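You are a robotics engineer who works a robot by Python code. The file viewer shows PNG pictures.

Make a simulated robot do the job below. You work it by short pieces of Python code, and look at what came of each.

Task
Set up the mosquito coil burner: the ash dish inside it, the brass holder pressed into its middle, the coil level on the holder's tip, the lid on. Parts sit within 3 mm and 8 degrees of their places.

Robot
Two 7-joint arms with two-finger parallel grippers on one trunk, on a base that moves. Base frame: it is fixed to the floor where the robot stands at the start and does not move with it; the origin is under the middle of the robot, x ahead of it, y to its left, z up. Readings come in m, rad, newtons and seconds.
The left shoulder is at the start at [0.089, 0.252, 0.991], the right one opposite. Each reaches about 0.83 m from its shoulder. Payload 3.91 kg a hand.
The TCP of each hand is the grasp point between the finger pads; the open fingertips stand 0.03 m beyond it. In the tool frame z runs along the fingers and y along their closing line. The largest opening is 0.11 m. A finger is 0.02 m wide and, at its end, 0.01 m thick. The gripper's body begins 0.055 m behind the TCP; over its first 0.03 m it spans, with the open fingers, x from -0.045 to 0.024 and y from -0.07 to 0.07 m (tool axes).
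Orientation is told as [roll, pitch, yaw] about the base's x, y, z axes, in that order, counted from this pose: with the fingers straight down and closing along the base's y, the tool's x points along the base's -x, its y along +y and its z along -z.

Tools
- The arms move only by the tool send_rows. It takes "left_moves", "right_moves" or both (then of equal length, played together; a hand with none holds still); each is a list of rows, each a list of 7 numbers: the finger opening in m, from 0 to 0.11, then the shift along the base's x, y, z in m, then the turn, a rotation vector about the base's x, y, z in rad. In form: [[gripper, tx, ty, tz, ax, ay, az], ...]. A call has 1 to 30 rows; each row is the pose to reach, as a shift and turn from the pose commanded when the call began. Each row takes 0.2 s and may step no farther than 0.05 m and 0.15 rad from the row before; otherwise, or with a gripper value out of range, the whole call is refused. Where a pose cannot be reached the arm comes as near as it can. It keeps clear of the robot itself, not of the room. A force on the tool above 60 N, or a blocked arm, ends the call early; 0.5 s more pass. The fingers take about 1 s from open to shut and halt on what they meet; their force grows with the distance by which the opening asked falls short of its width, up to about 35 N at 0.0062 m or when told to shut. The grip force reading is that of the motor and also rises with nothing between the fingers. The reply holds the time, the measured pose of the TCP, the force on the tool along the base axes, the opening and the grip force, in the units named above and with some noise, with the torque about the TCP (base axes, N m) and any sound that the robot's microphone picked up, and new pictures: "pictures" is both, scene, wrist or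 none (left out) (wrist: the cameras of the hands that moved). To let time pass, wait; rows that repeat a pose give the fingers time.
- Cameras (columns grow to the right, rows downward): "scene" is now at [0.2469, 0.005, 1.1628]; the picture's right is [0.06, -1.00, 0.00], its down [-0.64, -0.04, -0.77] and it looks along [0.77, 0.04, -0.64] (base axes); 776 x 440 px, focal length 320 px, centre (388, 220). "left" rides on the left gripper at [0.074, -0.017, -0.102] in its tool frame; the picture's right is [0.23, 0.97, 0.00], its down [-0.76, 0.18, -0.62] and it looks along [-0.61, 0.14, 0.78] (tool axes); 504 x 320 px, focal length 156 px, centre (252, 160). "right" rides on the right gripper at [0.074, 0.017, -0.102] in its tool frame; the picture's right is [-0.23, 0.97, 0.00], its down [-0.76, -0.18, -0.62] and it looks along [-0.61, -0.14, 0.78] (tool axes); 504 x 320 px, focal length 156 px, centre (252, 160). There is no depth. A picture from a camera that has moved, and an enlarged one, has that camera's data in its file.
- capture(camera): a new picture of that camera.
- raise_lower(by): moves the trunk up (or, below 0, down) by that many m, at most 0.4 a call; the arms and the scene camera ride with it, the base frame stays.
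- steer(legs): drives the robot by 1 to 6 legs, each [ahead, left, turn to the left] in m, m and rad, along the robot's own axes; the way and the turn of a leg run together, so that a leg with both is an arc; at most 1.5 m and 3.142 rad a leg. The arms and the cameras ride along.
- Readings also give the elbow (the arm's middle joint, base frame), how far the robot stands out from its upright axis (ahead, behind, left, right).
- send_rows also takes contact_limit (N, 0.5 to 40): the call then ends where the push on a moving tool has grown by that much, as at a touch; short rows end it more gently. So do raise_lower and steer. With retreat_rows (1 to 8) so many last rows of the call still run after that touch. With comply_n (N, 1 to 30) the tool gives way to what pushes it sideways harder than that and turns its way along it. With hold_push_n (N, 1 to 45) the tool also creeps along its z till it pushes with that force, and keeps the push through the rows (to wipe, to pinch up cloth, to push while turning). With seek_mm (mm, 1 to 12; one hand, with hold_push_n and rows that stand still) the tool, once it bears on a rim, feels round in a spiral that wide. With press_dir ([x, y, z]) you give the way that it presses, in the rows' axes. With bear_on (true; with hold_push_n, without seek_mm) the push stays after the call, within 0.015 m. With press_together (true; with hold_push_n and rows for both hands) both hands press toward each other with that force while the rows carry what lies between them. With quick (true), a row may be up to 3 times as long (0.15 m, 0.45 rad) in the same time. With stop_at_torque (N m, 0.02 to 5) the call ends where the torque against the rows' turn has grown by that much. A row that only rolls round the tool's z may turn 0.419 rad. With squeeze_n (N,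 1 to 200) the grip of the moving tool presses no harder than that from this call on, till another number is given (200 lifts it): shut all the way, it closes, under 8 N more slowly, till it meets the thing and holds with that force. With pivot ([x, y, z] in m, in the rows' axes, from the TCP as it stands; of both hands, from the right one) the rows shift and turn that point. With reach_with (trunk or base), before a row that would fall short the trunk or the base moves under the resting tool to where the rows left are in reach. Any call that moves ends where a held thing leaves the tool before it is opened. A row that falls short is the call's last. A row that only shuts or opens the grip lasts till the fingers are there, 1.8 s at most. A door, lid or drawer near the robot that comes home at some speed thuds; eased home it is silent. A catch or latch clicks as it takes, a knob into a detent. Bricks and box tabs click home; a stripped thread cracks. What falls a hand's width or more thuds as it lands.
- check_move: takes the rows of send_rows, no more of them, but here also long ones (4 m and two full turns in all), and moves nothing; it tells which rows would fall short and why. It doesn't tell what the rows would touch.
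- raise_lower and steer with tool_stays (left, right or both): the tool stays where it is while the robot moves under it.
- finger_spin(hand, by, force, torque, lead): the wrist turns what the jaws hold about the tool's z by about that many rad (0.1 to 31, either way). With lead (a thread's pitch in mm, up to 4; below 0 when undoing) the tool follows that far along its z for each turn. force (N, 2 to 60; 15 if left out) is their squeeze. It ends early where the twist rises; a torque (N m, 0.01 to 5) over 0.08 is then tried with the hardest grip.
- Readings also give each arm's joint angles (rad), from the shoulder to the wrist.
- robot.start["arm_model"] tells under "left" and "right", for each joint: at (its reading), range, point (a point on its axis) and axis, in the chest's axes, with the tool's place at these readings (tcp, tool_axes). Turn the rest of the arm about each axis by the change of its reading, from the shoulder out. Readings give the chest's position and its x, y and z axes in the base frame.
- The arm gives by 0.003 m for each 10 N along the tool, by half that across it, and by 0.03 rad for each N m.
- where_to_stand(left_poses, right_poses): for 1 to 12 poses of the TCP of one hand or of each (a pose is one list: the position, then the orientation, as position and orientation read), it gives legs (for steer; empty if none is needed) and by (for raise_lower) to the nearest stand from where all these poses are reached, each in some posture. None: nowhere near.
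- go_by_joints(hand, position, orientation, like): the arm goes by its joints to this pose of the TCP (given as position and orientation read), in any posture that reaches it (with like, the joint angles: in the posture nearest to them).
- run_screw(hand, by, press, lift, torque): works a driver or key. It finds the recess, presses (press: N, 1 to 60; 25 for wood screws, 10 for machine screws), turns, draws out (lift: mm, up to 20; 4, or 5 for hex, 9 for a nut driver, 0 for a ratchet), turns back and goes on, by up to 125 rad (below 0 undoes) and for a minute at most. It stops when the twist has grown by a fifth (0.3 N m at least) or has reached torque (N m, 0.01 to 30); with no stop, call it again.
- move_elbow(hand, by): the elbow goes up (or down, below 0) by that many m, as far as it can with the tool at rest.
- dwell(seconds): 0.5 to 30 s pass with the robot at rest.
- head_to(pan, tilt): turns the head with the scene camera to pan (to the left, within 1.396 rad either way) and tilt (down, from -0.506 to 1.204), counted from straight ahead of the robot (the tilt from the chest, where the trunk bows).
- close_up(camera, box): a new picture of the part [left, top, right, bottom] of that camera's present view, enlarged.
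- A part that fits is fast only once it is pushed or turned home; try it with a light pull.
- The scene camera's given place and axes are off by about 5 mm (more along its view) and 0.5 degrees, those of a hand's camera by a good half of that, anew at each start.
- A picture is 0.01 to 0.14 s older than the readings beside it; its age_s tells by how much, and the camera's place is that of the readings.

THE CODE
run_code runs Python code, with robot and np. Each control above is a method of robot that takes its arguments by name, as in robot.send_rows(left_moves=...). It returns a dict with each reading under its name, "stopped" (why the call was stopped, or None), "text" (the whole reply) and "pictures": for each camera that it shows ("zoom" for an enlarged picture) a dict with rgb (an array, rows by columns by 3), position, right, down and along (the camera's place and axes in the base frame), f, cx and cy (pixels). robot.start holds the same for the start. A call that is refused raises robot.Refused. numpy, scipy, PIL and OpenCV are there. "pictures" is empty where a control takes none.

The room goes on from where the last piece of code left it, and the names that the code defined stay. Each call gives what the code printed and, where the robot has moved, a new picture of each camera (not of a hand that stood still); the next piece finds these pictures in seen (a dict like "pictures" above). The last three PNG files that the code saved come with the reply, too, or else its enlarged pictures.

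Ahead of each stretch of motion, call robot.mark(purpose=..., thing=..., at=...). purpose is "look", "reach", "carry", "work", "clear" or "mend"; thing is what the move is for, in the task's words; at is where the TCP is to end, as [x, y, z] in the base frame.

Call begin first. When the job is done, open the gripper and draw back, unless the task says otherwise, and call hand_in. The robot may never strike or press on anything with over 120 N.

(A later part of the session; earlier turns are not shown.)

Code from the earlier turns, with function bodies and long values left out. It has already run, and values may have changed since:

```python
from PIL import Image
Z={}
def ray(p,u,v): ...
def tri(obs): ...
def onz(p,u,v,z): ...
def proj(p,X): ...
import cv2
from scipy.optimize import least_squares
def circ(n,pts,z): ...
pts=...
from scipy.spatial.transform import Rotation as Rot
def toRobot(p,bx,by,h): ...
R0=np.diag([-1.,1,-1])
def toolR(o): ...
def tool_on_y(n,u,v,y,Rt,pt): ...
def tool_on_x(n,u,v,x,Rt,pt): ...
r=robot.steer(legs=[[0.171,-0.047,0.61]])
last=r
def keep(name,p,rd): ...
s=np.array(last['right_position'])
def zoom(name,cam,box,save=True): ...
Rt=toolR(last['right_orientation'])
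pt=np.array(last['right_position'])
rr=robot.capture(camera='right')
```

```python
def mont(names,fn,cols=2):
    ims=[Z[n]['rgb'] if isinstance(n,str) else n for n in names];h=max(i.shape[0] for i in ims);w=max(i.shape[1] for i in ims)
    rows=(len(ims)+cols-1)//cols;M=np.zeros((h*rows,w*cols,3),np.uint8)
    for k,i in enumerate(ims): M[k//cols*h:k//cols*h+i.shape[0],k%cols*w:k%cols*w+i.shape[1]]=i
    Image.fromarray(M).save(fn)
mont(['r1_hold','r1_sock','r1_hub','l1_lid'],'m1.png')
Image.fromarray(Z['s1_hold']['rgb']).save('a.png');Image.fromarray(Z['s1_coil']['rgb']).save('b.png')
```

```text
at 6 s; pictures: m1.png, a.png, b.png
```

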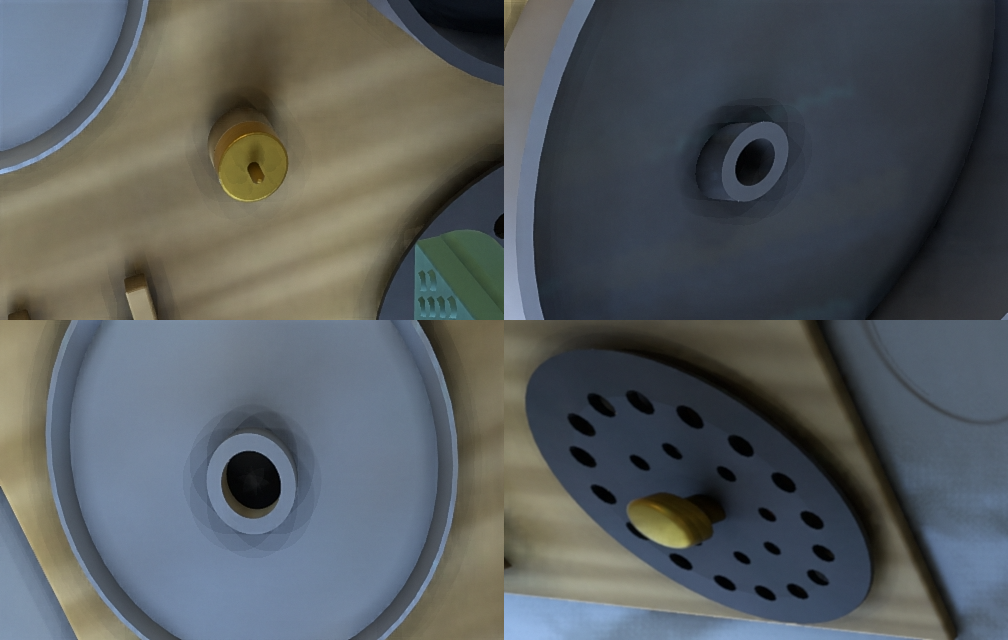

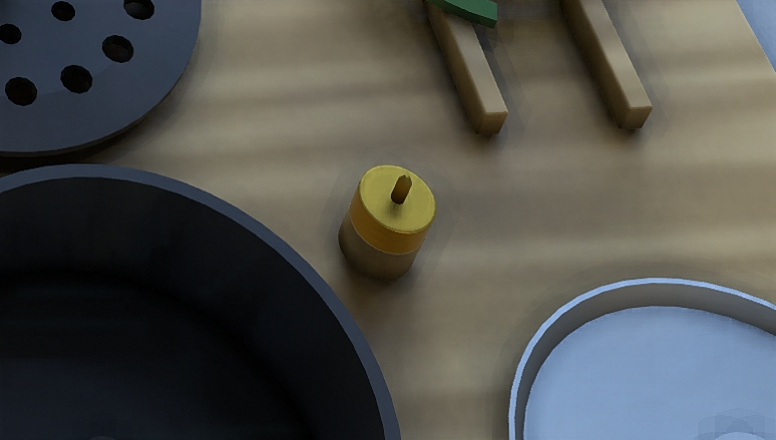

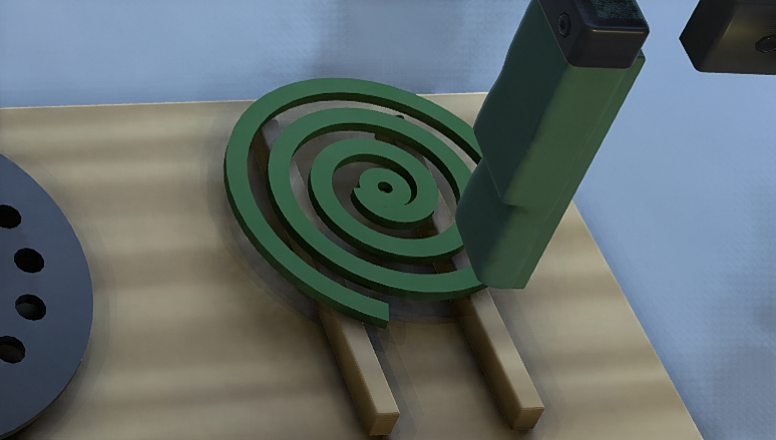

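```python
CAM={}
for n in ['coil','dish','pot','lid','s_hold','s0','s1','s1_dish','s1_pot','s1_lid','s1_hold','s1_coil','s1_sock']: CAM[n]='s'
for n in ['rz','r_hold','r_pot','r_dish','rf0','rf1','r_lid','r0','r1','r1_coil','r1_dish','r1_pot','r1_hold','r1_sock','r1_hub']: CAM[n]='r'
for n in ['lz','l_pot','l_dish','l0','l1','l1_lid']: CAM[n]='l'
EP={n:(1 if n[1:2]=='1' else 0) for n in CAM}
def corr(n,C):
    p=Z[n];c=C[CAM[n]];B=np.stack([p['right'],p['down'],p['along']],1)
    U,_,Vt=np.linalg.svd(B);B=U@Vt
    pos=p['position']+B@c[:3];B=B@Rot.from_rotvec(c[3:]).as_matrix()
    e=C.get((CAM[n],EP[n]))
    if e is not None: pos=pos+e[:3];B=Rot.from_rotvec(e[3:]).as_matrix()@B
    return dict(position=pos,right=B[:,0],down=B[:,1],along=B[:,2],f=p['f'],cx=p['cx'],cy=p['cy'],rgb=p['rgb'])
OBS={'hub':[('dish',423.5,219),('l_dish',222,203),('r_dish',218,212),('s1_dish',379,206.5),('r1_hub',252,163)],
'sock':[('pot',369,250),('r_pot',384,153),('l_pot',271,160),('s1_pot',338.5,218),('r1_sock',251,161.5)],
'htop':[('s_hold',392.5,182),('r_hold',280,196),('r1_hold',253,167),('s1_hold',398,199)],
'tip':[('s_hold',388,131),('r_hold',309,212),('s1_hold',406,175),('r1_hold',259,180)],
'chole':[('coil',320.5,188.5),('r1_coil',243.5,198),('s1_coil',385,187)],
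'cend':[('coil',346,293),('r1_coil',251,80),('s1_coil',389,321)],
'bfr':[('coil',420,82),('r1_coil',126,300)],
'bnr':[('dish',731,291),('r1_dish',41,83),('s1_dish',682,427),('lz',52,160)],
'bfl':[('lid',6,170),('s1_lid',57,60)]}
# finger tip corners: picture,u,v,sign x,sign y
FING=[('rf0',187,120,1,-1),('rf0',235,210,-1,-1),('rf1',170,91,1,1),('rf1',169,207,-1,1)]
CT=np.array([0.0747,0.018,-0.1028])
BT=np.array([[-0.2277,0.9738,0.],[-0.7612,-0.1779,-0.6237],[-0.6073,-0.142,0.7818]]).T
U,_,Vt=np.linalg.svd(BT);BT=U@Vt
def toolcam(n,C):
    c=C['r'];B=BT@Rot.from_rotvec(c[3:]).as_matrix();p=Z[n]
    return dict(position=CT+BT@c[:3],right=B[:,0],down=B[:,1],along=B[:,2],f=p['f'],cx=p['cx'],cy=p['cy'],rgb=p['rgb'])
def BA(verbose=True):
    names=list(OBS);eps=sorted({(CAM[n],EP[n]) for k in OBS for n,_,_ in OBS[k]})
    x0=np.concatenate([np.zeros(18+6*len(eps)),[0.0093,0.03],*[tri(OBS[k])[0] for k in names]])
    def unpack(x):
        C={'s':x[:6],'r':x[6:12],'l':x[12:18]}
        for i,e in enumerate(eps):C[e]=x[18+6*i:24+6*i]
        o=18+6*len(eps);return C,x[o:o+2],dict(zip(names,x[o+2:].reshape(-1,3)))
    def f(x):
        C,fg,P=unpack(x);res=[];cc={}
        for k in names:
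            for n,u,v in OBS[k]:
                if n not in cc: cc[n]=corr(n,C)
                sg=1.0*max(1,Z[n]['f']/2000)
                res+=list((proj(cc[n],P[k])-[u,v])/sg)
        for n,u,v,sx,sy in FING:
            res+=list((proj(toolcam(n,C),[sx*fg[0],sy*Z[n]['rd']['right_gripper_width']/2,fg[1]])-[u,v])/2)
        res+=[(fg[0]-0.0095)/0.001,(fg[1]-0.03)/0.001]
        res+=list(C['s']/[.004,.004,.006,.007,.007,.007])+list(C['r']/[.0025,.0025,.003,.004,.004,.004])+list(C['l']/[.0025,.0025,.003,.004,.004,.004])
        for e in eps: res+=list(C[e]/[.0003,.0003,.0003,.0007,.0007,.0007])
        return np.array(res)
    s=least_squares(f,x0,x_scale=0.001);C,fg,P=unpack(s.x)
    if verbose:
        print('cost',s.cost,len(s.fun),'finger',fg)
        for k in 'srl':print(k,C[k])
        for k in names: print(k,P[k],[(n,np.round(proj(corr(n,C),P[k])-[u,v],1).tolist()) for n,u,v in OBS[k]])
        print('cam in tool',toolcam('rf0',C)['position'])
    return C,P
C,P=BA()
```

```text
cost 15.709766928126855 122 finger [0.0095 0.0298]
s [-0.0008  0.0057 -0.0034 -0.0055  0.0004  0.0044]
r [-0.002  -0.0003  0.0029  0.0025 -0.001  -0.0043]
l [-0.0001  0.0009 -0.0025  0.0003 -0.0047 -0.0018]
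hub [0.7002 0.0001 0.6278] [('dish', [-0.5, -0.6]), ('l_dish', [0.2, -1.2]), ('r_dish', [0.2, 0.3]), ('s1_dish', [-0.5, -0.3]), ('r1_hub', [-1.0, -0.1])]
sock [0.6081 0.1475 0.634 ] [('pot', [0.3, 0.6]), ('r_pot', [0.5, 0.6]), ('l_pot', [0.4, 0.4]), ('s1_pot', [0.2, 0.3]), ('r1_sock', [-0.0, 0.0])]
htop [0.7224 0.1052 0.6391] [('s_hold', [0.6, -1.9]), ('r_hold', [-0.1, -1.4]), ('r1_hold', [-0.3, -0.3]), ('s1_hold', [-0.2, -0.5])]
tip [0.7224 0.1055 0.6513] [('s_hold', [-1.4, 0.9]), ('r_hold', [-0.5, 0.7]), ('s1_hold', [0.8, 0.5]), ('r1_hold', [1.2, 0.3])]
chole [0.8623 0.1114 0.6298] [('coil', [-0.1, 0.2]), ('r1_coil', [-0.0, -0.2]), ('s1_coil', [0.1, -0.3])]
cend [0.8097 0.0962 0.6278] [('coil', [0.4, -0.3]), ('r1_coil', [-0.1, -0.4]), ('s1_coil', [-0.3, -0.2])]
bfr [0.9451 0.0826 0.6161] [('coil', [0.4, 0.2]), ('r1_coil', [0.3, 0.2])]
bnr [ 0.6903 -0.0992  0.6096] [('dish', [-0.2, 0.9]), ('r1_dish', [0.2, 0.5]), ('s1_dish', [-0.0, 0.3]), ('lz', [-1.1, 2.2])]
bfl [0.7614 0.3511 0.6144] [('lid', [0.1, -0.1]), ('s1_lid', [-0.2, 0.1])]
cam in tool [ 0.0736  0.0157 -0.1004]
at 6 s; pictures: none, as the robot has not moved
```

```python
from scipy.ndimage import map_coordinates, gaussian_filter
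def cpts(c,ang): return np.stack([c[0]+c[3]*np.cos(ang),c[1]+c[3]*np.sin(ang),np.full_like(ang,c[2])],1)
def edges(cam,c,w=4,n=72,mask=None,thr=2.0,sign=0):
    ang=np.linspace(0,2*np.pi,n,endpoint=False);q=proj(cam,cpts(c,ang));t=proj(cam,cpts(c,ang+1e-3))-q
    t/=np.linalg.norm(t,axis=1)[:,None];nr=np.stack([t[:,1],-t[:,0]],1)
    if np.mean(np.sum(nr*(q-q.mean(0)),1))<0: nr=-nr
    im=gaussian_filter(cam['rgb'].astype(float),(0.7,0.7,0));H,W=im.shape[:2];out=[]
    s=np.arange(-w-1,w+1.01,0.25)
    for a,qq,nn,tt in zip(ang,q,nr,t):
        if not(w+3<qq[0]<W-w-3 and w+3<qq[1]<H-w-3):continue
        if mask is not None and not mask(qq):continue
        pr=0
        for k in(-1.5,0,1.5):
            xy=qq+s[:,None]*nn+k*tt-0.5
            pr=pr+np.stack([map_coordinates(im[...,ch],[xy[:,1],xy[:,0]],order=1) for ch in range(3)],1)/3
        d=(pr[8:]-pr[:-8])/2;g=np.linalg.norm(d,axis=1)/1.73
        if sign: g=g*(np.sign(d.sum(1))==sign)
        i=np.argmax(g)
        if g[i]<thr or i in(0,len(g)-1):continue
        out.append((a,*(qq+s[4+i]*nn),*nn))
    return np.array(out).reshape(-1,5)
def cres(cam,c,E):
    return np.sum((proj(cam,cpts(c,E[:,0]))-E[:,1:3])*E[:,3:5],1)
def fitc(cams,c,free=(0,1,2,3),ws=(5,3,2),sign=0,masks=None,thr=2.0):
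    c=np.array(c,float);free=list(free)
    for w in ws:
        Es=[edges(cam,c,w,sign=sign,mask=(masks[i] if masks else None),thr=thr) for i,cam in enumerate(cams)]
        def f(x):
            cc=c.copy();cc[free]=x;return np.concatenate([cres(cam,cc,E) for cam,E in zip(cams,Es) if len(E)])
        s=least_squares(f,c[free],loss='soft_l1',f_scale=0.5,x_scale=0.001);c[free]=s.x
    return c,[(len(E),round(float(np.median(np.abs(cres(cam,c,E)))),2) if len(E) else None) for cam,E in zip(cams,Es)]
def draw(cam,cs,pts=(),up=1):
    im=np.ascontiguousarray(cv2.resize(cam['rgb'],None,fx=up,fy=up,interpolation=cv2.INTER_CUBIC))
    for c in cs:
        for q in proj(cam,cpts(c,np.linspace(0,2*np.pi,48,endpoint=False))): 
            if np.all(np.abs(q)<5000): cv2.circle(im,(int(q[0]*up),int(q[1]*up)),1,(255,0,0),-1)
    for X in pts:
        q=proj(cam,X);cv2.drawMarker(im,(int(q[0]*up),int(q[1]*up)),(255,0,255),cv2.MARKER_CROSS,9,1)
    return im
cs=lambda *ns:[corr(n,C) for n in ns]
G={}
def F(k,ns,c,**kw):
    G[k],i=fitc(cs(*ns),c,**kw);print(k,G[k],i)
F('hub_o',['dish','s1_dish','r1_hub'],[*P['hub'],0.013]);F('hub_i',['dish','s1_dish','r1_hub','r_dish'],[*P['hub'],0.0087])
F('sock_o',['pot','s1_pot','r1_sock','r_pot'],[*P['sock'],0.0079]);F('sock_i',['pot','s1_pot','r1_sock','r_pot'],[*P['sock'],0.0047])
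F('htop',['s_hold','s1_hold','r1_hold','r_hold'],[*P['htop'],0.0105])
for n,pp in [('pot',[(177,232),(390,63),(533,185),(330,351)]),('s1_pot',[(190,180),(325,33),(519,230),(380,361)])]:
    for z in (0.66,0.665,0.67): print(n,z,circ(corr(n,C),pp,z))
for n,pp in [('dish',[(234,245),(412,98),(613,245),(430,392)]),('s1_dish',[(189,160),(300,51),(566,300),(460,413)])]:
    for z in (0.62,0.625): print(n,z,circ(corr(n,C),pp,z))
for n,pp in [('lid',[(76,228),(295,77),(433,178),(220,332)]),('s1_lid',[(96,170),(235,55),(413,200),(275,319)])]:
    for z in (0.62,0.625): print(n,z,circ(corr(n,C),pp,z))
```

```text
hub_o [0.7009 0.     0.6266 0.013 ] [(69, 0.24), (71, 0.49), (72, 0.52)]
hub_i [0.7008 0.0001 0.6273 0.0087] [(72, 0.78), (72, 0.72), (72, 0.47), (68, 1.25)]
sock_o [0.6082 0.1476 0.6338 0.008 ] [(72, 0.52), (72, 0.48), (70, 0.04), (72, 0.26)]
sock_i [0.6082 0.1476 0.6339 0.0047] [(72, 0.5), (72, 0.5), (72, 0.01), (72, 0.25)]
htop [0.7222 0.1055 0.6395 0.0105] [(70, 0.31), (69, 0.36), (52, 0.49), (51, 0.59)]
pot 0.66 (array([0.6138, 0.1498, 0.0649]), np.float64(3.6713488589898424e-05))
pot 0.665 (array([0.6101, 0.1484, 0.0642]), np.float64(3.634673888723572e-05))
pot 0.67 (array([0.6063, 0.147 , 0.0636]), np.float64(3.597998913899836e-05))
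s1_pot 0.66 (array([0.6121, 0.1477, 0.0647]), np.float64(2.8752757003563945e-05))
s1_pot 0.665 (array([0.6096, 0.1474, 0.064 ]), np.float64(2.8465589410650582e-05))
s1_pot 0.67 (array([0.6071, 0.1472, 0.0634]), np.float64(2.8178421832211753e-05))
dish 0.62 (array([ 0.6999, -0.0001,  0.0611]), np.float64(2.529034531861124e-05))
dish 0.625 (array([ 0.6957, -0.    ,  0.0605]), np.float64(2.505640295810685e-05))
s1_dish 0.62 (array([0.7003, 0.0001, 0.0608]), np.float64(3.5759566307871915e-06))
s1_dish 0.625 (array([0.6971, 0.0012, 0.0603]), np.float64(3.542884313374739e-06))
lid 0.62 (array([0.7472, 0.2442, 0.0682]), np.float64(0.00010983888142053477))
lid 0.625 (array([0.7425, 0.242 , 0.0676]), np.float64(0.00010882284276610144))
s1_lid 0.62 (array([0.7468, 0.2437, 0.0679]), np.float64(0.0001710771556757973))
s1_lid 0.625 (array([0.7432, 0.2426, 0.0673]), np.float64(0.00016949494452637992))
at 6 s; pictures: none, as the robot has not moved
```

```python
cmd={'p':np.array(last['right_position'],float),'R':Rot.from_euler('xyz',last['right_orientation']),'g':0.11}
LOG=[]
def show(r):
    print('t',r['time_s'],'pos',r['right_position'],'ori',r['right_orientation'],'F',r['right_ft_force'],'T',r['right_ft_torque'],'w',r['right_gripper_width'],'gf',r['right_grip_force'],'stopped',r['stopped'])
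    for l in r['text'].split('\n'):
        if not l.startswith(('time_s','left_','right_pos','right_ori','right_ft_force:','right_ft_torque:','right_grip','right_elbow','trunk','robot x','stands','chest axes','head')): print('   ',l)
def send(rows,**kw):
    global last
    r=robot.send_rows(right_moves=[[float(v) for v in x] for x in rows],**kw);last=r;LOG.append(r);show(r)
    if r['stopped'] or any(k in kw for k in('hold_push_n','comply_n')):
        cmd['p']=np.array(r['right_position'],float);cmd['R']=Rot.from_euler('xyz',r['right_orientation'])
    else:
        cmd['p']=cmd['p']+np.array(rows[-1][1:4]);cmd['R']=Rot.from_rotvec(rows[-1][4:7])*cmd['R']
    cmd['g']=rows[-1][0];return r
from scipy.interpolate import PchipInterpolator
def plan(way,yaw=None,g=None,n=None,v=0.12,gspan=(0,1),yspan=(0,1),R=None,rnd=0.03):
    W=np.array([cmd['p'],*way],float)
    # polyline with rounded corners
    Q=[W[0]]
    for i in range(1,len(W)-1):
        a,b=W[i-1]-W[i],W[i+1]-W[i];d=min(rnd,np.linalg.norm(a)/2,np.linalg.norm(b)/2)
        A,B=W[i]+a/np.linalg.norm(a)*d,W[i]+b/np.linalg.norm(b)*d
        Q+=[(1-t)**2*A+2*t*(1-t)*W[i]+t*t*B for t in np.linspace(0,1,12)]
    Q.append(W[-1]);Q=np.array(Q);L=np.r_[0,np.cumsum(np.linalg.norm(np.diff(Q,axis=0),axis=1)+1e-9)]
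    if R is None: R=cmd['R'] if yaw is None else Rot.from_euler('z',yaw)
    rv=(R*cmd['R'].inv()).as_rotvec()
    if n is None: n=int(max(3,np.ceil(L[-1]/v/0.2),np.ceil(np.linalg.norm(rv)/(yspan[1]-yspan[0])/0.085)))
    g1=cmd['g'] if g is None else g;rows=[]
    sm=lambda t:(lambda t:t*t*(3-2*t))(np.clip(t,0,1))
    for k in range(1,n+1):
        t=k/n;s=sm(t)*L[-1];p=np.array([np.interp(s,L,Q[:,j]) for j in range(3)])
        gg=cmd['g']+(g1-cmd['g'])*np.clip((t-gspan[0])/(gspan[1]-gspan[0]),0,1)
        rows.append([gg,*(p-cmd['p']),*(rv*sm((t-yspan[0])/(yspan[1]-yspan[0])))])
    return rows
YAW=0.513
robot.mark(purpose='reach',thing='ash dish',at=[0.7008,0.0,0.646])
r=send(plan([[0.7008,0.0,0.70]],yaw=YAW,g=0.046,gspan=(0,0.8)))
```

```text
t 8.0 pos [0.7014, 0.0015, 0.7002] ori [0.001, 0.002, 0.512] F [0.3, -1.0, -0.7] T [0.01, -0.01, 0.0] w 0.0462 gf 0.0 stopped None
    right_joint angles: [1.609, 0.93, -1.148, 1.969, 1.232, -1.637, 0.953]
    right joints allow a turn about the tool's z of: [2.094, -4.014]
    chest position: [0.214, 0.0347, 1.0049]
    stops so far: 1
at 8 s; pictures: scene, right
```

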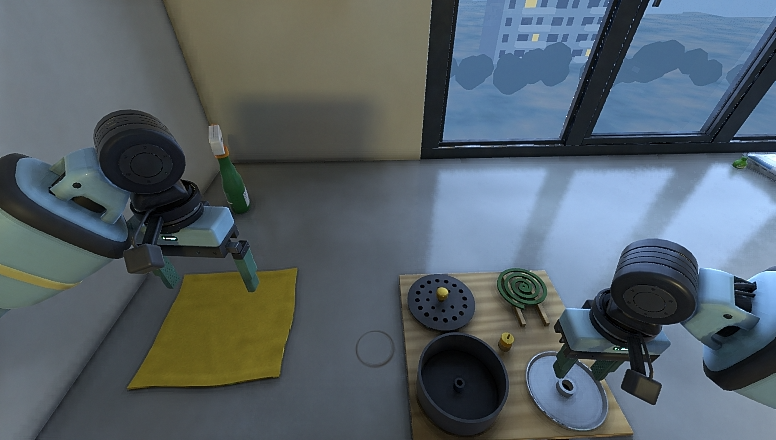

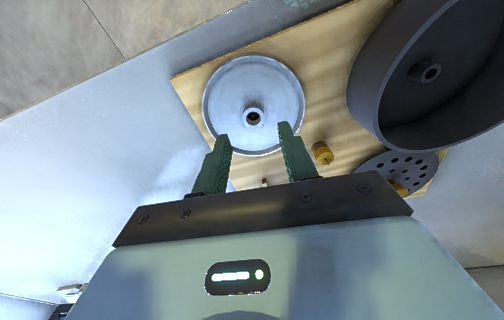

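```python
def zat(name,cam,X=None,uv=None,w=84,ep=None):
    base=robot.capture(camera=cam)['pictures'][cam];H,W=base['rgb'].shape[:2];h=int(round(w*H/W))
    CAM[name]=cam[0];EP[name]=ep
    if uv is None:
        Z[name]=base;uv=proj(corr(name,C),X)
    l=int(np.clip(uv[0]-w/2,0,W-w));t=int(np.clip(uv[1]-h/2,0,H-h))
    zoom(name,cam,[l,t,l+w,t+h],False);return Z[name]
zat('r2_hub','right',P['hub'],ep=2);zat('r2_sock','right',P['sock'],ep=2);zat('r2_hold','right',P['htop'],ep=2);zat('r2_f','right',uv=(253,135),ep=2)
zat('s2_coil','scene',P['chole'],w=129,ep=2)
print(Z['r2_hub']['position'],toolR(last['right_orientation']).T@(Z['r2_hub']['position']-last['right_position']))
Rt=Rot.from_euler('z',YAW).as_matrix()@R0;print(Rt.T@(Z['r2_hub']['position']-cmd['p']))
ft=[[sx*.0095,sy*.0231,.0298] for sx in(1,-1) for sy in(1,-1)]
mont([draw(corr('r2_hub',C),[G['hub_o'],G['hub_i']]),draw(corr('r2_sock',C),[G['sock_o'],G['sock_i']]),draw(corr('r2_hold',C),[G['htop']],[P['tip']]),draw(toolcam('r2_f',C),[],ft)],'m1.png')
Image.fromarray(Z['s2_coil']['rgb']).save('b.png')
```

```text
[ 0.6282 -0.0213  0.8037] [ 0.0752  0.0161 -0.1033]
[ 0.0737  0.0171 -0.1037]
at 8 s; pictures: m1.png, b.png
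```

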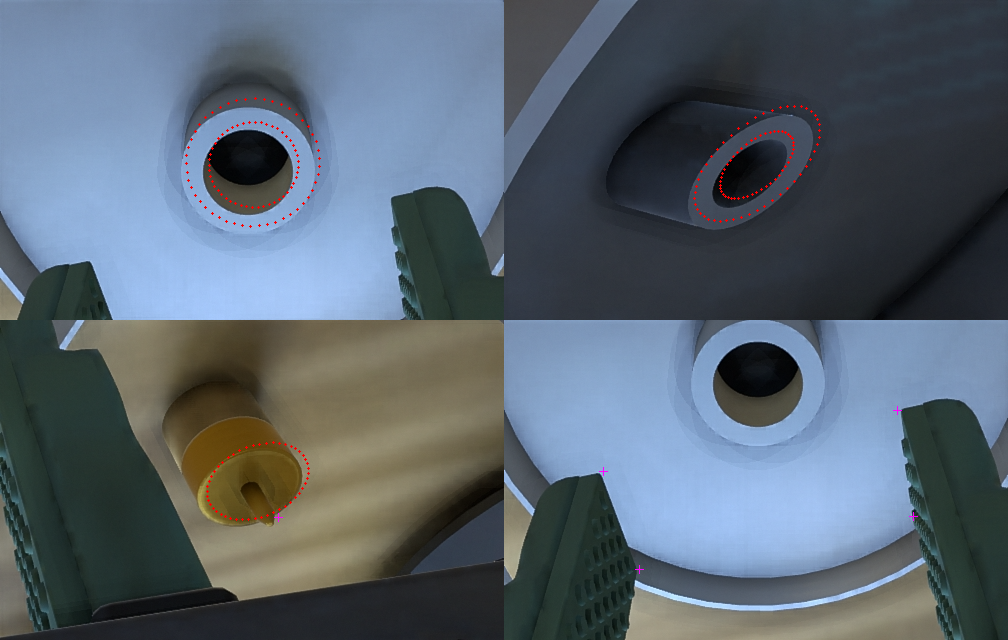

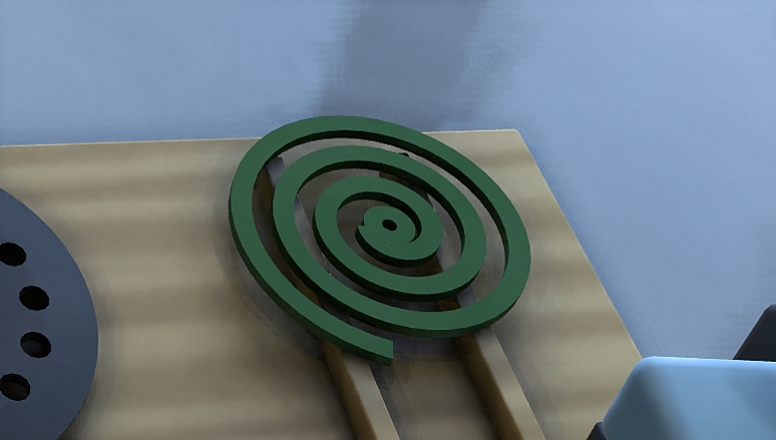

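```python
def centre(n,c,**kw):
    cam=corr(n,C);c2,i=fitc([cam],c,free=(0,1,3),**kw);return (n,*np.round(proj(cam,c2[:3]),2)),c2,i
def addc(key,n,uv,rad,**kw):
    cam=corr(n,C);X=onz(cam,*uv,P[key][2]);o,c2,i=centre(n,[*X,rad],**kw);print(key,o,c2,i)
    OBS[key]=[x for x in OBS[key] if x[0]!=n]+[o]
addc('hub','r2_hub',(248,171),0.013);addc('sock','r2_sock',(246,173),0.008);addc('htop','r2_hold',(250,168),0.0105)
for key,rad in (('hub',0.013),('sock',0.008),('htop',0.0105)):
    for n,u,v in list(OBS[key]):
        if n not in('r_dish','l_pot') and n[1]!='2': addc(key,n,(u,v),rad,ws=(3,2))
OBS['tip'].append(('r2_hold',271,204));OBS['chole'].append(('s2_coil',389.5,225));OBS['cend'].append(('s2_coil',393,360));OBS['bfr'].append(('s2_coil',518,129))
FING+= [('r2_f',96,153,1,-1),('r2_f',133,248,-1,-1),('r2_f',398,90,1,1),('r2_f',409,195,-1,1)]
CT=np.array([0.0745,0.0172,-0.1030])
def BA(verbose=True,se=0.0003):
    names=list(OBS);eps=sorted({(CAM[n],EP[n]) for k in OBS for n,_,_ in OBS[k]})
    x0=np.concatenate([np.zeros(18+6*len(eps)),[0.0093,0.03,0],*[tri(OBS[k])[0] for k in names]])
    def unpack(x):
        C={'s':x[:6],'r':x[6:12],'l':x[12:18]}
        for i,e in enumerate(eps):C[e]=x[18+6*i:24+6*i]
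        o=18+6*len(eps);return C,x[o:o+3],dict(zip(names,x[o+3:].reshape(-1,3)))
    def f(x):
        C,fg,P=unpack(x);res=[];cc={}
        for k in names:
            for n,u,v in OBS[k]:
                if n not in cc: cc[n]=corr(n,C)
                sg=(0.5 if k in('hub','sock','htop','chole') else 1.5)*max(1,Z[n]['f']/2000)
                res+=list((proj(cc[n],P[k])-[u,v])/sg)
        for n,u,v,sx,sy in FING:
            res+=list((proj(toolcam(n,C),[sx*fg[0],sy*(fg[2]+Z[n]['rd']['right_gripper_width']/2),fg[1]])-[u,v])/2)
        res+=[(fg[0]-0.0095)/0.001,(fg[1]-0.03)/0.001,fg[2]/0.001]
        res+=[(P['bfr'][2]-P['bnr'][2])/.0008,(P['bfl'][2]-P['bnr'][2])/.0008,(P['chole'][2]-P['cend'][2])/.0005,*((P['tip']-P['htop'])[:2]/.0003)]
        res+=list(C['s']/[.004,.004,.006,.007,.007,.007])+list(C['r']/[.0025,.0025,.003,.004,.004,.004])+list(C['l']/[.0025,.0025,.003,.004,.004,.004])
        for e in eps: res+=list(C[e]/[se,se,se,.0007,.0007,.0007])
        return np.array(res)
    s=least_squares(f,x0,x_scale=0.001,loss='soft_l1',f_scale=2);C,fg,P=unpack(s.x)
    if verbose:
        print('cost',s.cost,len(s.fun),'finger',fg)
        for k in C:print(k,C[k])
        for k in names: print(k,P[k],[(n,np.round(proj(corr(n,C),P[k])-[u,v],1).tolist()) for n,u,v in OBS[k]])
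        print('cam in tool',toolcam('rf0',C)['position'])
        print([np.round(proj(toolcam(n,C),[sx*fg[0],sy*(fg[2]+Z[n]['rd']['right_gripper_width']/2),fg[1]])-[u,v],1).tolist() for n,u,v,sx,sy in FING])
    return C,P
C,P=BA()
```

```text
hub ('r2_hub', np.float64(247.96), np.float64(173.56)) [ 0.7023 -0.0006  0.6278  0.013 ] [(72, 0.02)]
sock ('r2_sock', np.float64(245.3), np.float64(174.34)) [0.6094 0.1476 0.634  0.008 ] [(70, 0.02)]
htop ('r2_hold', np.float64(249.69), np.float64(169.8)) [0.7246 0.1053 0.6391 0.0107] [(64, 0.52)]
hub ('dish', np.float64(423.48), np.float64(219.24)) [ 0.6999 -0.      0.6278  0.013 ] [(69, 0.05)]
hub ('l_dish', np.float64(222.44), np.float64(203.74)) [ 0.7013 -0.0001  0.6278  0.013 ] [(72, 0.06)]
hub ('s1_dish', np.float64(378.8), np.float64(206.52)) [0.7001 0.     0.6278 0.0129] [(71, 0.04)]
hub ('r1_hub', np.float64(251.23), np.float64(165.27)) [0.7008 0.0003 0.6278 0.013 ] [(72, 0.03)]
sock ('pot', np.float64(368.56), np.float64(251.27)) [0.6078 0.1477 0.634  0.008 ] [(72, 0.05)]
sock ('r_pot', np.float64(384.59), np.float64(153.97)) [0.6083 0.1477 0.634  0.008 ] [(72, 0.11)]
sock ('s1_pot', np.float64(338.88), np.float64(218.38)) [0.6081 0.1474 0.634  0.008 ] [(72, 0.01)]
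sock ('r1_sock', np.float64(250.86), np.float64(162.45)) [0.6082 0.1476 0.634  0.008 ] [(70, 0.02)]
htop ('s_hold', np.float64(391.66), np.float64(180.01)) [0.7224 0.1055 0.6391 0.0105] [(69, 0.23)]
htop ('r_hold', np.float64(280.26), np.float64(195.49)) [0.7229 0.1055 0.6391 0.0109] [(61, 0.28)]
htop ('r1_hold', np.float64(253.56), np.float64(168.08)) [0.7227 0.1057 0.6391 0.0109] [(56, 0.18)]
htop ('s1_hold', np.float64(397.28), np.float64(197.44)) [0.7226 0.1055 0.6391 0.0105] [(67, 0.14)]
cost 22.52971208889109 162 finger [0.0095 0.03   0.0006]
s [-0.0022  0.0046 -0.0028 -0.0059  0.0021  0.0017]
r [-0.0008 -0.0013  0.0013 -0.0023 -0.0034 -0.0044]
l [-0.      0.002  -0.0023 -0.0004 -0.0066  0.0013]
('l', 0) [ 0.      0.      0.     -0.0001 -0.     -0.0001]
('r', 0) [ 0.     -0.0001  0.0002  0.0002 -0.0002  0.    ]
('r', 1) [ 0.0002 -0.0003  0.0002 -0.0004 -0.0003 -0.0001]
('r', 2) [-0.0003  0.0005 -0.0005  0.0001  0.0002  0.0002]
('s', 0) [ 0.0001  0.0001 -0.      0.0002 -0.0002  0.0001]
('s', 1) [-0.0001 -0.0001 -0.     -0.0002  0.0001 -0.0001]
('s', 2) [ 0.     -0.      0.     -0.0001 -0.     -0.    ]
hub [0.7005 0.0002 0.6292] [('r_dish', [-0.3, 0.7]), ('r2_hub', [0.2, -0.1]), ('dish', [-0.3, -0.2]), ('l_dish', [-0.0, -0.3]), ('s1_dish', [-0.2, -0.0]), ('r1_hub', [-0.2, -0.2])]
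sock [0.6083 0.1475 0.6351] [('l_pot', [0.1, 0.2]), ('r2_sock', [-0.1, 0.1]), ('pot', [0.2, -0.0]), ('r_pot', [0.3, -0.1]), ('s1_pot', [-0.0, 0.1]), ('r1_sock', [0.1, -0.2])]
htop [0.7228 0.1056 0.6405] [('r2_hold', [0.2, -0.3]), ('s_hold', [-0.2, -0.6]), ('r_hold', [0.1, -0.4]), ('r1_hold', [-0.3, 0.5]), ('s1_hold', [0.2, 0.2])]
tip [0.7226 0.1056 0.6524] [('s_hold', [-1.5, 1.8]), ('r_hold', [-1.3, 0.7]), ('s1_hold', [1.1, 1.0]), ('r1_hold', [1.0, 1.5]), ('r2_hold', [0.3, 0.5])]
chole [0.8635 0.1117 0.63  ] [('coil', [0.1, 0.3]), ('r1_coil', [-0.0, -0.1]), ('s1_coil', [-0.1, -0.4]), ('s2_coil', [0.1, 0.0])]
cend [0.8092 0.0963 0.6299] [('coil', [0.2, -0.6]), ('r1_coil', [1.0, -0.7]), ('s1_coil', [0.1, 0.1]), ('s2_coil', [0.6, -0.6])]
bfr [0.9506 0.083  0.6131] [('coil', [1.2, 0.3]), ('r1_coil', [-0.4, 0.7]), ('s2_coil', [-1.2, 0.2])]
bnr [ 0.6898 -0.0985  0.6128] [('dish', [-0.7, 0.7]), ('r1_dish', [0.3, 0.6]), ('s1_dish', [0.1, 0.4]), ('lz', [-2.5, 3.4])]
bfl [0.7633 0.3519 0.6129] [('lid', [0.1, 0.2]), ('s1_lid', [0.0, -0.3])]
cam in tool [ 0.0748  0.0164 -0.1012]
[[-0.4, -0.8], [-0.2, 0.3], [0.2, 1.4], [-0.4, -2.0], [0.6, -0.6], [-0.3, 1.0], [-2.1, -0.0], [1.9, 0.6]]
at 8 s; pictures: none, as the robot has not moved
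```

```python
def tcp_of(n):
    p=Z[n];B=np.stack([p['right'],p['down'],p['along']],1);U,_,Vt=np.linalg.svd(B);R=(U@Vt)@BT.T
    return p['position']-R@CT,Rot.from_matrix(R@R0).as_euler('xyz')
print(tcp_of('r2_hub'))
robot.mark(purpose='reach',thing='ash dish',at=[0.7005,0.0002,0.6475])
r=send(plan([[0.7005,0.0002,0.6475]],g=0.04,n=4))
r=send([[0.0,0,0,0,0,0,0]],squeeze_n=18)
```

```text
(array([0.7013, 0.0001, 0.7005]), array([0.0015, 0.0022, 0.5105]))
t 9.5 pos [0.7018, 0.0006, 0.6492] ori [0.001, 0.003, 0.511] F [-0.5, 0.7, 0.1] T [0.01, -0.03, 0.02] w 0.0398 gf 0.0 stopped None
    right_joint angles: [1.553, 0.915, -1.216, 1.906, 1.157, -1.529, 0.93]
    right joints allow a turn about the tool's z of: [2.443, -4.014]
    chest position: [0.2147, 0.0353, 1.0036]
    stops so far: 1
t 10.5 pos [0.7017, 0.0005, 0.6493] ori [0.001, 0.003, 0.511] F [0.0, -0.1, -0.7] T [-0.01, 0.0, -0.01] w 0.025 gf 15.8 stopped None
    right_mean force: [0.29, -0.31, 0.14]
    right_joint angles: [1.553, 0.915, -1.216, 1.906, 1.157, -1.531, 0.93]
    right joints allow a turn about the tool's z of: [2.443, -4.014]
    chest position: [0.2147, 0.0353, 1.0036]
    stops so far: 1
at 11 s; pictures: scene, right
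```

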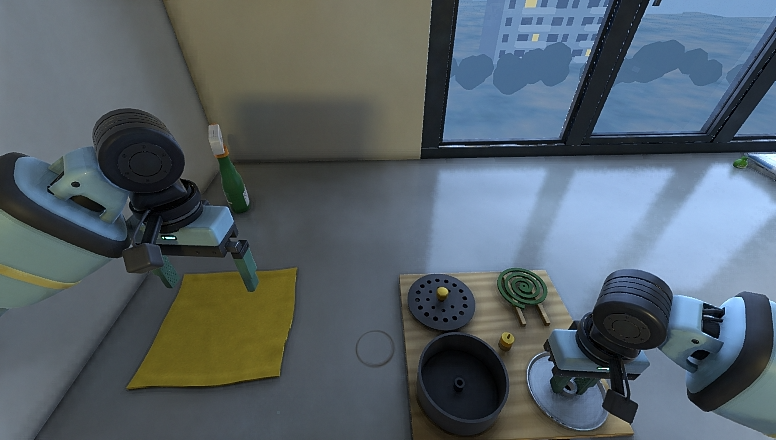

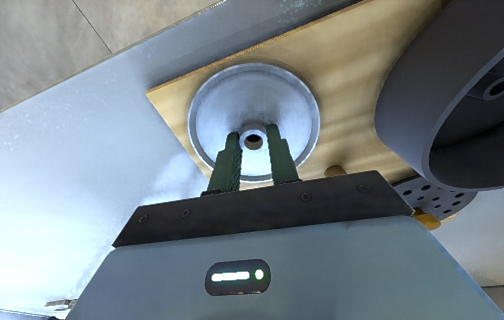

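```python
zat('r3_hub','right',P['hub'],ep=3);zat('r3_dish','right',uv=(253,122),w=210,ep=3)
print(tcp_of('r3_hub'),cmd['p'])
cam=corr('r3_hub',C)
hi,i=fitc([cam],[*P['hub'],0.0087],free=(0,1,3),ws=(8,4,2));print(hi,i)
camd=corr('r3_dish',C)
dr,i=fitc([camd],[*P['hub'][:2],0.6225,0.061],free=(0,1,3),ws=(5,3,2));print(dr,i)
dr2,i=fitc(cs('dish','s1_dish','r1_dish','l_dish'),[*P['hub'][:2],0.6215,0.061],ws=(3,2,2),sign=-1);print(dr2,i)
pr,i=fitc(cs('pot','s1_pot','r1_pot','r_pot','l_pot'),[0.6083,0.1475,0.6685,0.0638],ws=(3,2,2),sign=1);print(pr,i)
mont([draw(cam,[hi]),draw(camd,[dr2])],'m1.png')
```

```text
(array([0.702 , 0.    , 0.6496]), array([0.0007, 0.0039, 0.5129])) [0.7005 0.0002 0.6475]
[0.7023 0.0001 0.6292 0.0088] [(72, 0.01)]
[ 0.7005 -0.0002  0.6225  0.0599] [(57, 0.5)]
[0.7006 0.0002 0.6212 0.0609] [(72, 0.25), (72, 0.24), (72, 0.25), (47, 0.5)]
[0.6083 0.1475 0.669  0.0638] [(72, 0.24), (72, 0.24), (46, 0.26), (40, 0.01), (36, 1.25)]
at 11 s; pictures: m1.png
```

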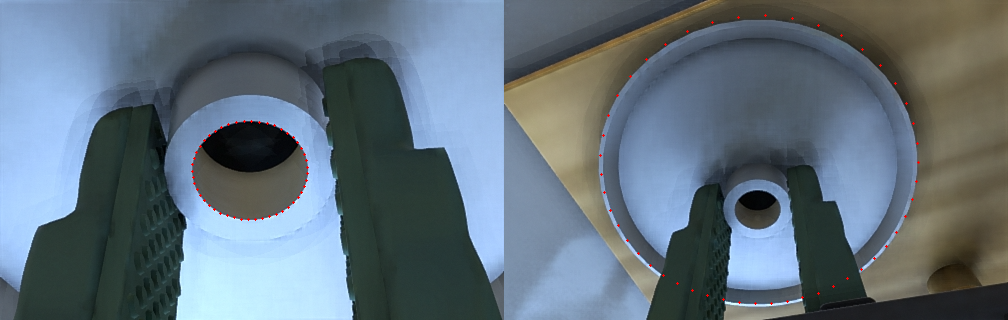

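```python
zat('r3_sock','right',P['sock'],ep=3);zat('r3_bnr','right',P['bnr'],ep=3);zat('r3_pot','right',uv=(440,110),w=260,ep=3)
G['pot']=pr;G['dish']=dr2
G['sock_o']=np.r_[P['sock'],0.008];G['sock_i']=np.r_[P['sock'],0.0047]
print([Z[n]['position'] for n in ('r3_hub','r3_sock','r3_pot')])
mont([draw(corr('r3_sock',C),[G['sock_o'],G['sock_i'],G['pot']]),draw(corr('r3_bnr',C),[],[P['bnr']]),draw(corr('r3_pot',C),[G['pot']])],'m1.png')
```

```text
[array([ 0.629 , -0.0214,  0.7529]), array([ 0.629 , -0.0214,  0.7529]), array([ 0.629 , -0.0214,  0.7529])]
at 11 s; pictures: m1.png
```

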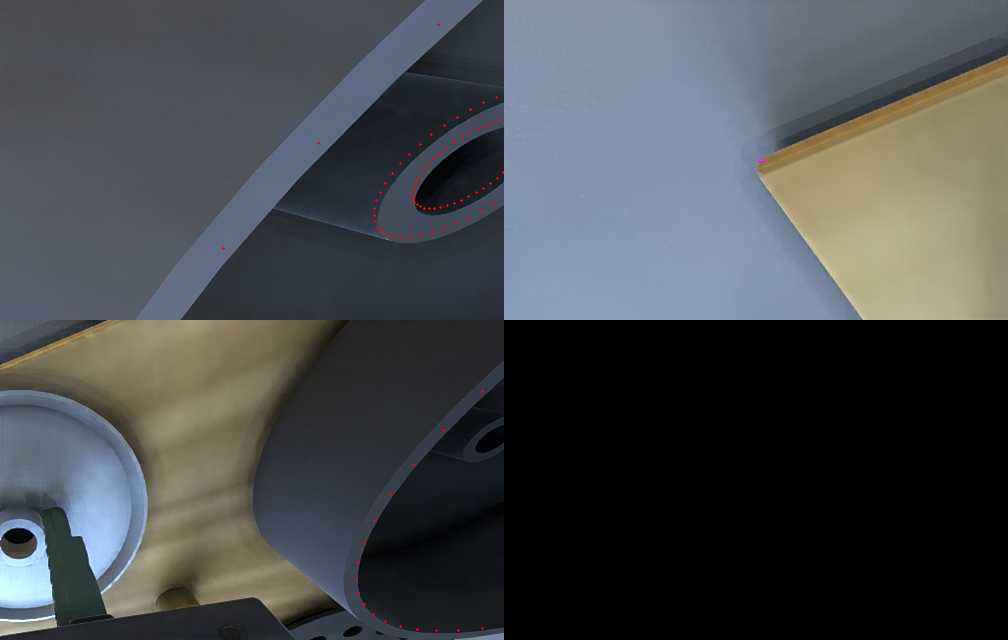

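```python
po,i=fitc(cs('pot','s1_pot','r1_pot','r_pot','l_pot'),[0.6083,0.1475,0.669,0.0678],free=(3,),ws=(3,2,2));print(po,i);G['pot_o']=po
def pnp(ep,items,points=(),ws=(9,5,3,2),sp=0.001,sr=0.002,cam='r'):
    # items: (picture,circle,sign,mask)
    key=(cam,ep);C[key]=C.get(key,np.zeros(6))
    for w in ws:
        Es=[edges(corr(n,C),c,max(2,w*Z[n]['f']/936),n=144,sign=sg,mask=m) for n,c,sg,m in items]
        def f(x):
            C[key]=x;res=[cres(corr(n,C),c,E)/0.5*min(1,(12/max(len(E),1))**.5) for (n,c,sg,m),E in zip(items,Es) if len(E)]
            res+=[(proj(corr(n,C),X)-[u,v])/1.5 for n,X,u,v in points]
            return np.concatenate(res+[x/[sp,sp,sp,sr,sr,sr]])
        s=least_squares(f,C[key],x_scale=0.001,loss='soft_l1',f_scale=1.0);C[key]=s.x
    print('pose corr',s.x,[(n,len(E),round(float(np.median(np.abs(cres(corr(n,C),c,E)))),2) if len(E) else None) for (n,c,sg,m),E in zip(items,Es)],[np.round(proj(corr(n,C),X)-[u,v],1) for n,X,u,v in points])
def tcp_true(n):
    a=corr(n,C);t=toolcam(n,C);B=np.stack([a['right'],a['down'],a['along']],1);Bt=np.stack([t['right'],t['down'],t['along']],1)
    R=B@Bt.T;return a['position']-R@t['position'],R
pnp(3,[('r3_sock',G['sock_o'],-1,lambda q:q[1]>150 or q[0]>430),('r3_sock',G['sock_i'],1,None),('r3_pot',G['pot'],1,None),('r3_sock',G['pot'],1,None)],[('r3_bnr',P['bnr'],255,176)])
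cam=corr('r3_hub',C)
hi,i=fitc([cam],[*P['hub'],0.0088],free=(0,1,2),ws=(8,4,2));print(hi,i)
hi2,i=fitc([cam],[*P['hub'],0.0088],free=(0,1),ws=(8,4,2));print(hi2,i)
dr,i=fitc([corr('r3_dish',C)],G['dish'],free=(0,1,2),ws=(4,3,2),sign=-1,masks=[lambda q:q[1]<200]);print(dr,i)
t,R=tcp_true('r3_hub');print('tcp',t,Rot.from_matrix(R@R0).as_euler('xyz'),'hub in tool',R.T@(hi2[:3]-t))
mont([draw(corr('r3_sock',C),[G['sock_o'],G['sock_i'],G['pot']]),draw(corr('r3_dish',C),[dr]),draw(corr('r3_pot',C),[G['pot'],G['pot_o']])],'m1.png')
```

```text
[0.6083 0.1475 0.669  0.0678] [(70, 0.24), (71, 0.24), (40, 0.51), (36, 0.25), (34, 1.0)]
pose corr [-0.0008 -0.0003 -0.001   0.0015  0.0024 -0.0031] [('r3_sock', 82, 0.23), ('r3_sock', 94, 0.26), ('r3_pot', 50, 0.02), ('r3_sock', 8, 0.25)] [array([ 1.3, -1.5])]
[ 0.7012 -0.0003  0.6281  0.0088] [(72, 0.06)]
[ 0.7006 -0.0005  0.6292  0.0088] [(72, 0.5)]
[ 0.7006 -0.0005  0.6212  0.0609] [(36, 0.21)]
tcp [ 0.701  -0.0004  0.6484] [0.0032 0.0052 0.5099] hub in tool [0.0004 0.     0.0192]
at 11 s; pictures: m1.png
```

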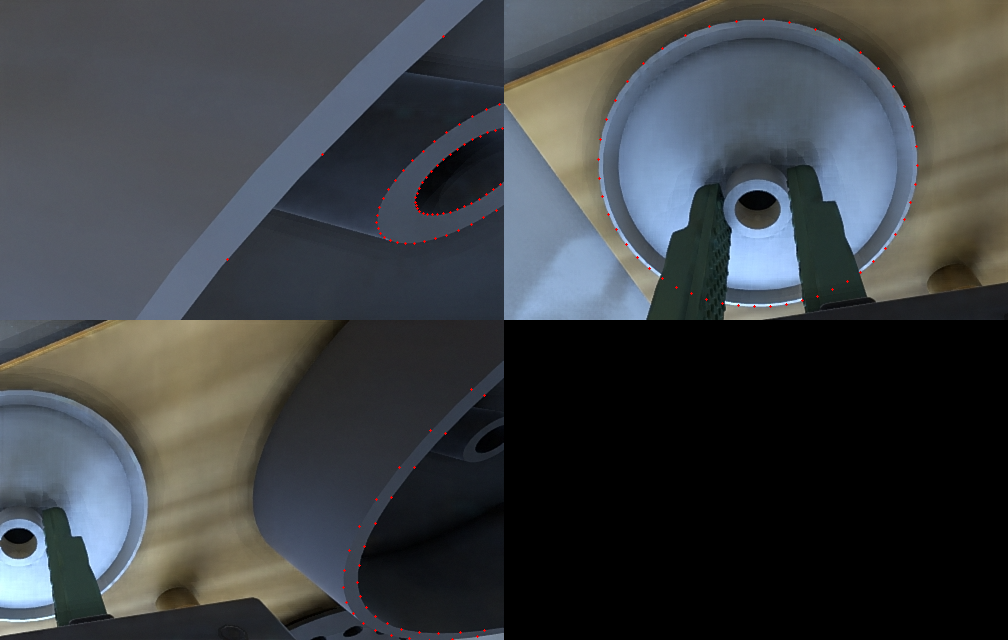

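```python
cmd['p']=t.copy();HUBT=np.array([0.0004,0,0.0192])
robot.mark(purpose='carry',thing='ash dish',at=[0.6087,0.1476,0.652])
r=send(plan([[0.701,-0.0004,0.728],[0.6087,0.1476,0.728],[0.6087,0.1476,0.714]],v=0.10,rnd=0.035))
```

```text
t 13.4 pos [0.6092, 0.1477, 0.7126] ori [0.001, 0.003, 0.511] F [0.1, -0.5, -0.8] T [-0.02, -0.04, 0.02] w 0.025 gf 16.0 stopped None
    right_joint angles: [1.761, 0.492, -1.314, 1.892, 1.216, -1.723, 1.323]
    right joints allow a turn about the tool's z of: [1.745, -4.363]
    chest position: [0.2164, 0.0345, 1.002]
    stops so far: 1
at 13 s; pictures: scene, right
```

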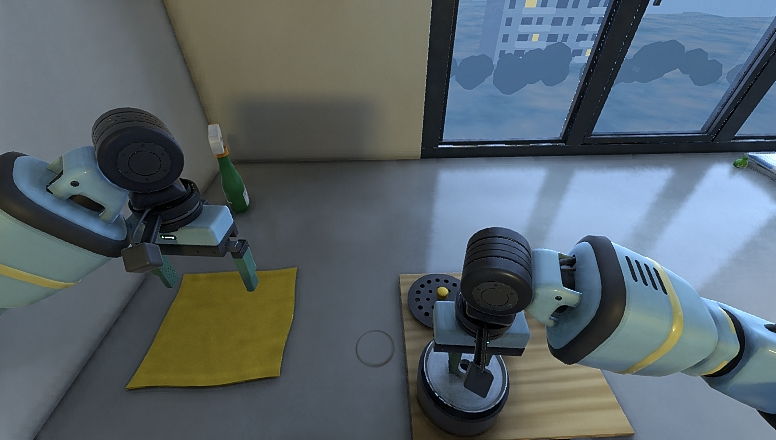

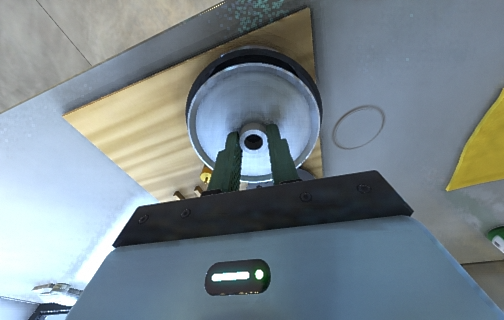

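```python
zat('r4_dish','right',uv=(253,112),w=230,ep=4);zat('r4_hub','right',uv=(253,139),ep=4);zat('r4_bnr','right',P['bnr'],ep=4);zat('r4_top','right',uv=(253,75),w=160,ep=4)
zat('s4_pot','scene',P['sock'],w=190,ep=4);zat('l4_pot','left',[0.608,0.1475,0.66],w=100,ep=4)
print(tcp_true('r4_hub')[0])
mont([draw(corr('r4_dish',C),[G['pot'],G['pot_o']]),draw(corr('r4_top',C),[G['pot'],G['pot_o']]),draw(corr('r4_bnr',C),[],[P['bnr']]),Z['r4_hub']['rgb']],'m1.png')
mont([draw(corr('s4_pot',C),[G['pot'],G['pot_o']]),draw(corr('l4_pot',C),[G['pot'],G['pot_o']])],'m2.png')
```

```text
[0.6098 0.1488 0.7122]
at 13 s; pictures: m1.png, m2.png
```

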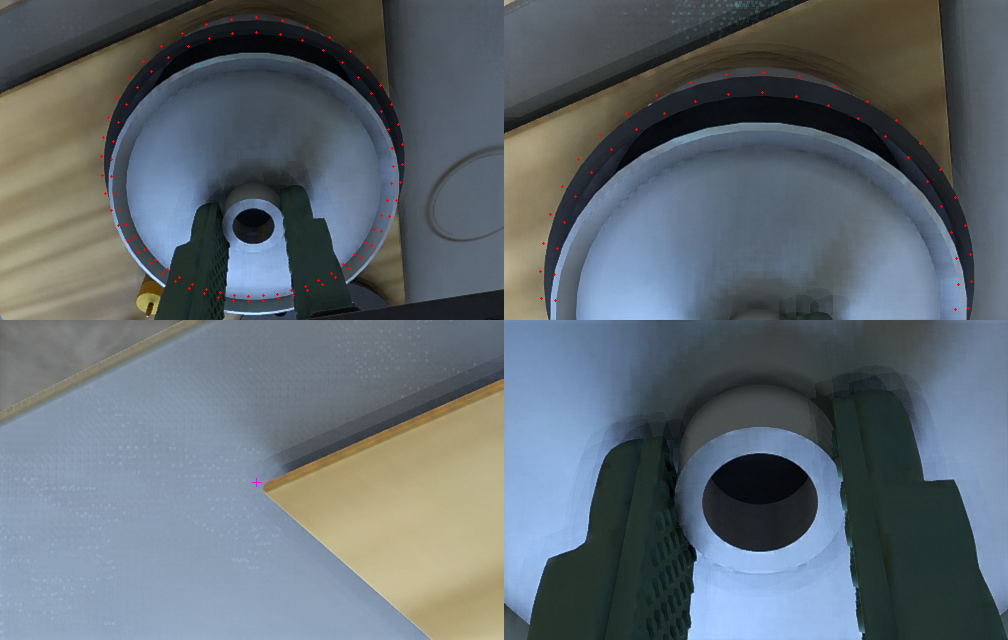

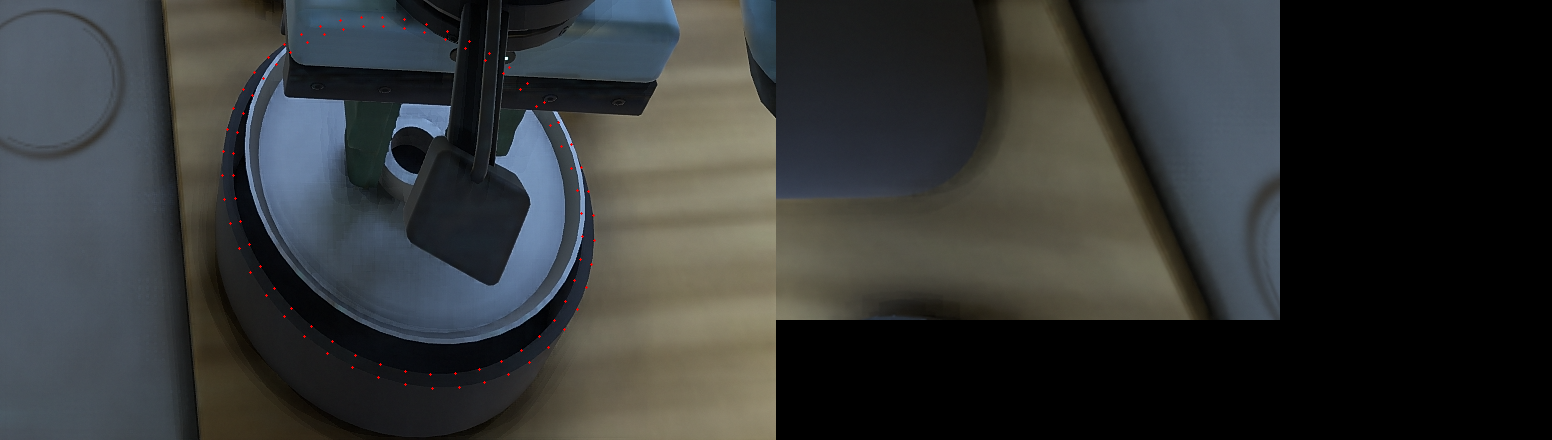

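```python
zat('r4_hold','right',P['htop'],ep=4)
G['htop']=np.r_[P['htop'],0.0106]
pnp(4,[('r4_top',G['pot_o'],0,lambda q:abs(q[0]-255)>110 and q[1]<290),('r4_top',G['pot'],0,lambda q:abs(q[0]-255)<110 and q[1]<150)],[('r4_bnr',P['bnr'],263,170)],ws=(12,6,4,3))
t,R=tcp_true('r4_hub');print('tcp',t,Rot.from_matrix(R@R0).as_euler('xyz'))
h0=t+R@HUBT
hi,i=fitc([corr('r4_hub',C)],[*h0,0.0088],free=(0,1,2),ws=(8,4,2));print('hub',h0,hi,i,R.T@(hi[:3]-t))
dr,i=fitc([corr('r4_dish',C)],[*(h0-[0,0,.008]),0.0609],free=(0,1,2),ws=(4,3,2),sign=-1,masks=[lambda q:q[1]<260]);print('rim',dr,i)
pnp(4,[('s4_pot',G['pot_o'],0,lambda q:q[1]>120),('s4_pot',G['pot'],1,lambda q:q[1]>150)],cam='s',ws=(3,2))
ds,i=fitc([corr('s4_pot',C)],dr,free=(0,1,2),ws=(4,3,2),sign=-1,masks=[lambda q:q[1]>120]);print('rim scene',ds,i)
db,i=fitc(cs('s4_pot','r4_dish'),dr,free=(0,1,2),ws=(4,3,2),sign=-1,masks=[lambda q:q[1]>120,lambda q:q[1]<260]);print('rim both',db,i)
mont([draw(corr('r4_dish',C),[G['pot_o'],dr]),draw(corr('r4_top',C),[G['pot'],G['pot_o'],dr]),draw(corr('r4_hold',C),[G['htop']],[P['tip']]),draw(corr('r4_hub',C),[hi])],'m1.png')
mont([draw(corr('s4_pot',C),[G['pot'],G['pot_o'],ds])],'m2.png',1)
```

```text
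pose corr [-0.0002 -0.0011  0.0001  0.0008  0.0015 -0.0019] [('r4_top', 43, 0.02), ('r4_top', 21, 0.23)] [array([ 0.4, -1.1])]
tcp [0.6095 0.1476 0.7123] [0.0022 0.0041 0.5115]
hub [0.609  0.1474 0.6931] [0.6097 0.1477 0.6919 0.0088] [(72, 0.01)] [-0.0003 -0.0001  0.0204]
rim [0.609  0.1475 0.6849 0.0609] [(45, 0.01)]
pose corr [-0.0002 -0.      0.     -0.0002  0.0001 -0.    ] [('s4_pot', 84, 0.06), ('s4_pot', 74, 0.06)] []
rim scene [0.6092 0.1476 0.6846 0.0609] [(42, 0.12)]
rim both [0.6091 0.1475 0.6849 0.0609] [(42, 0.23), (45, 0.02)]
at 13 s; pictures: m1.png, m2.png
```

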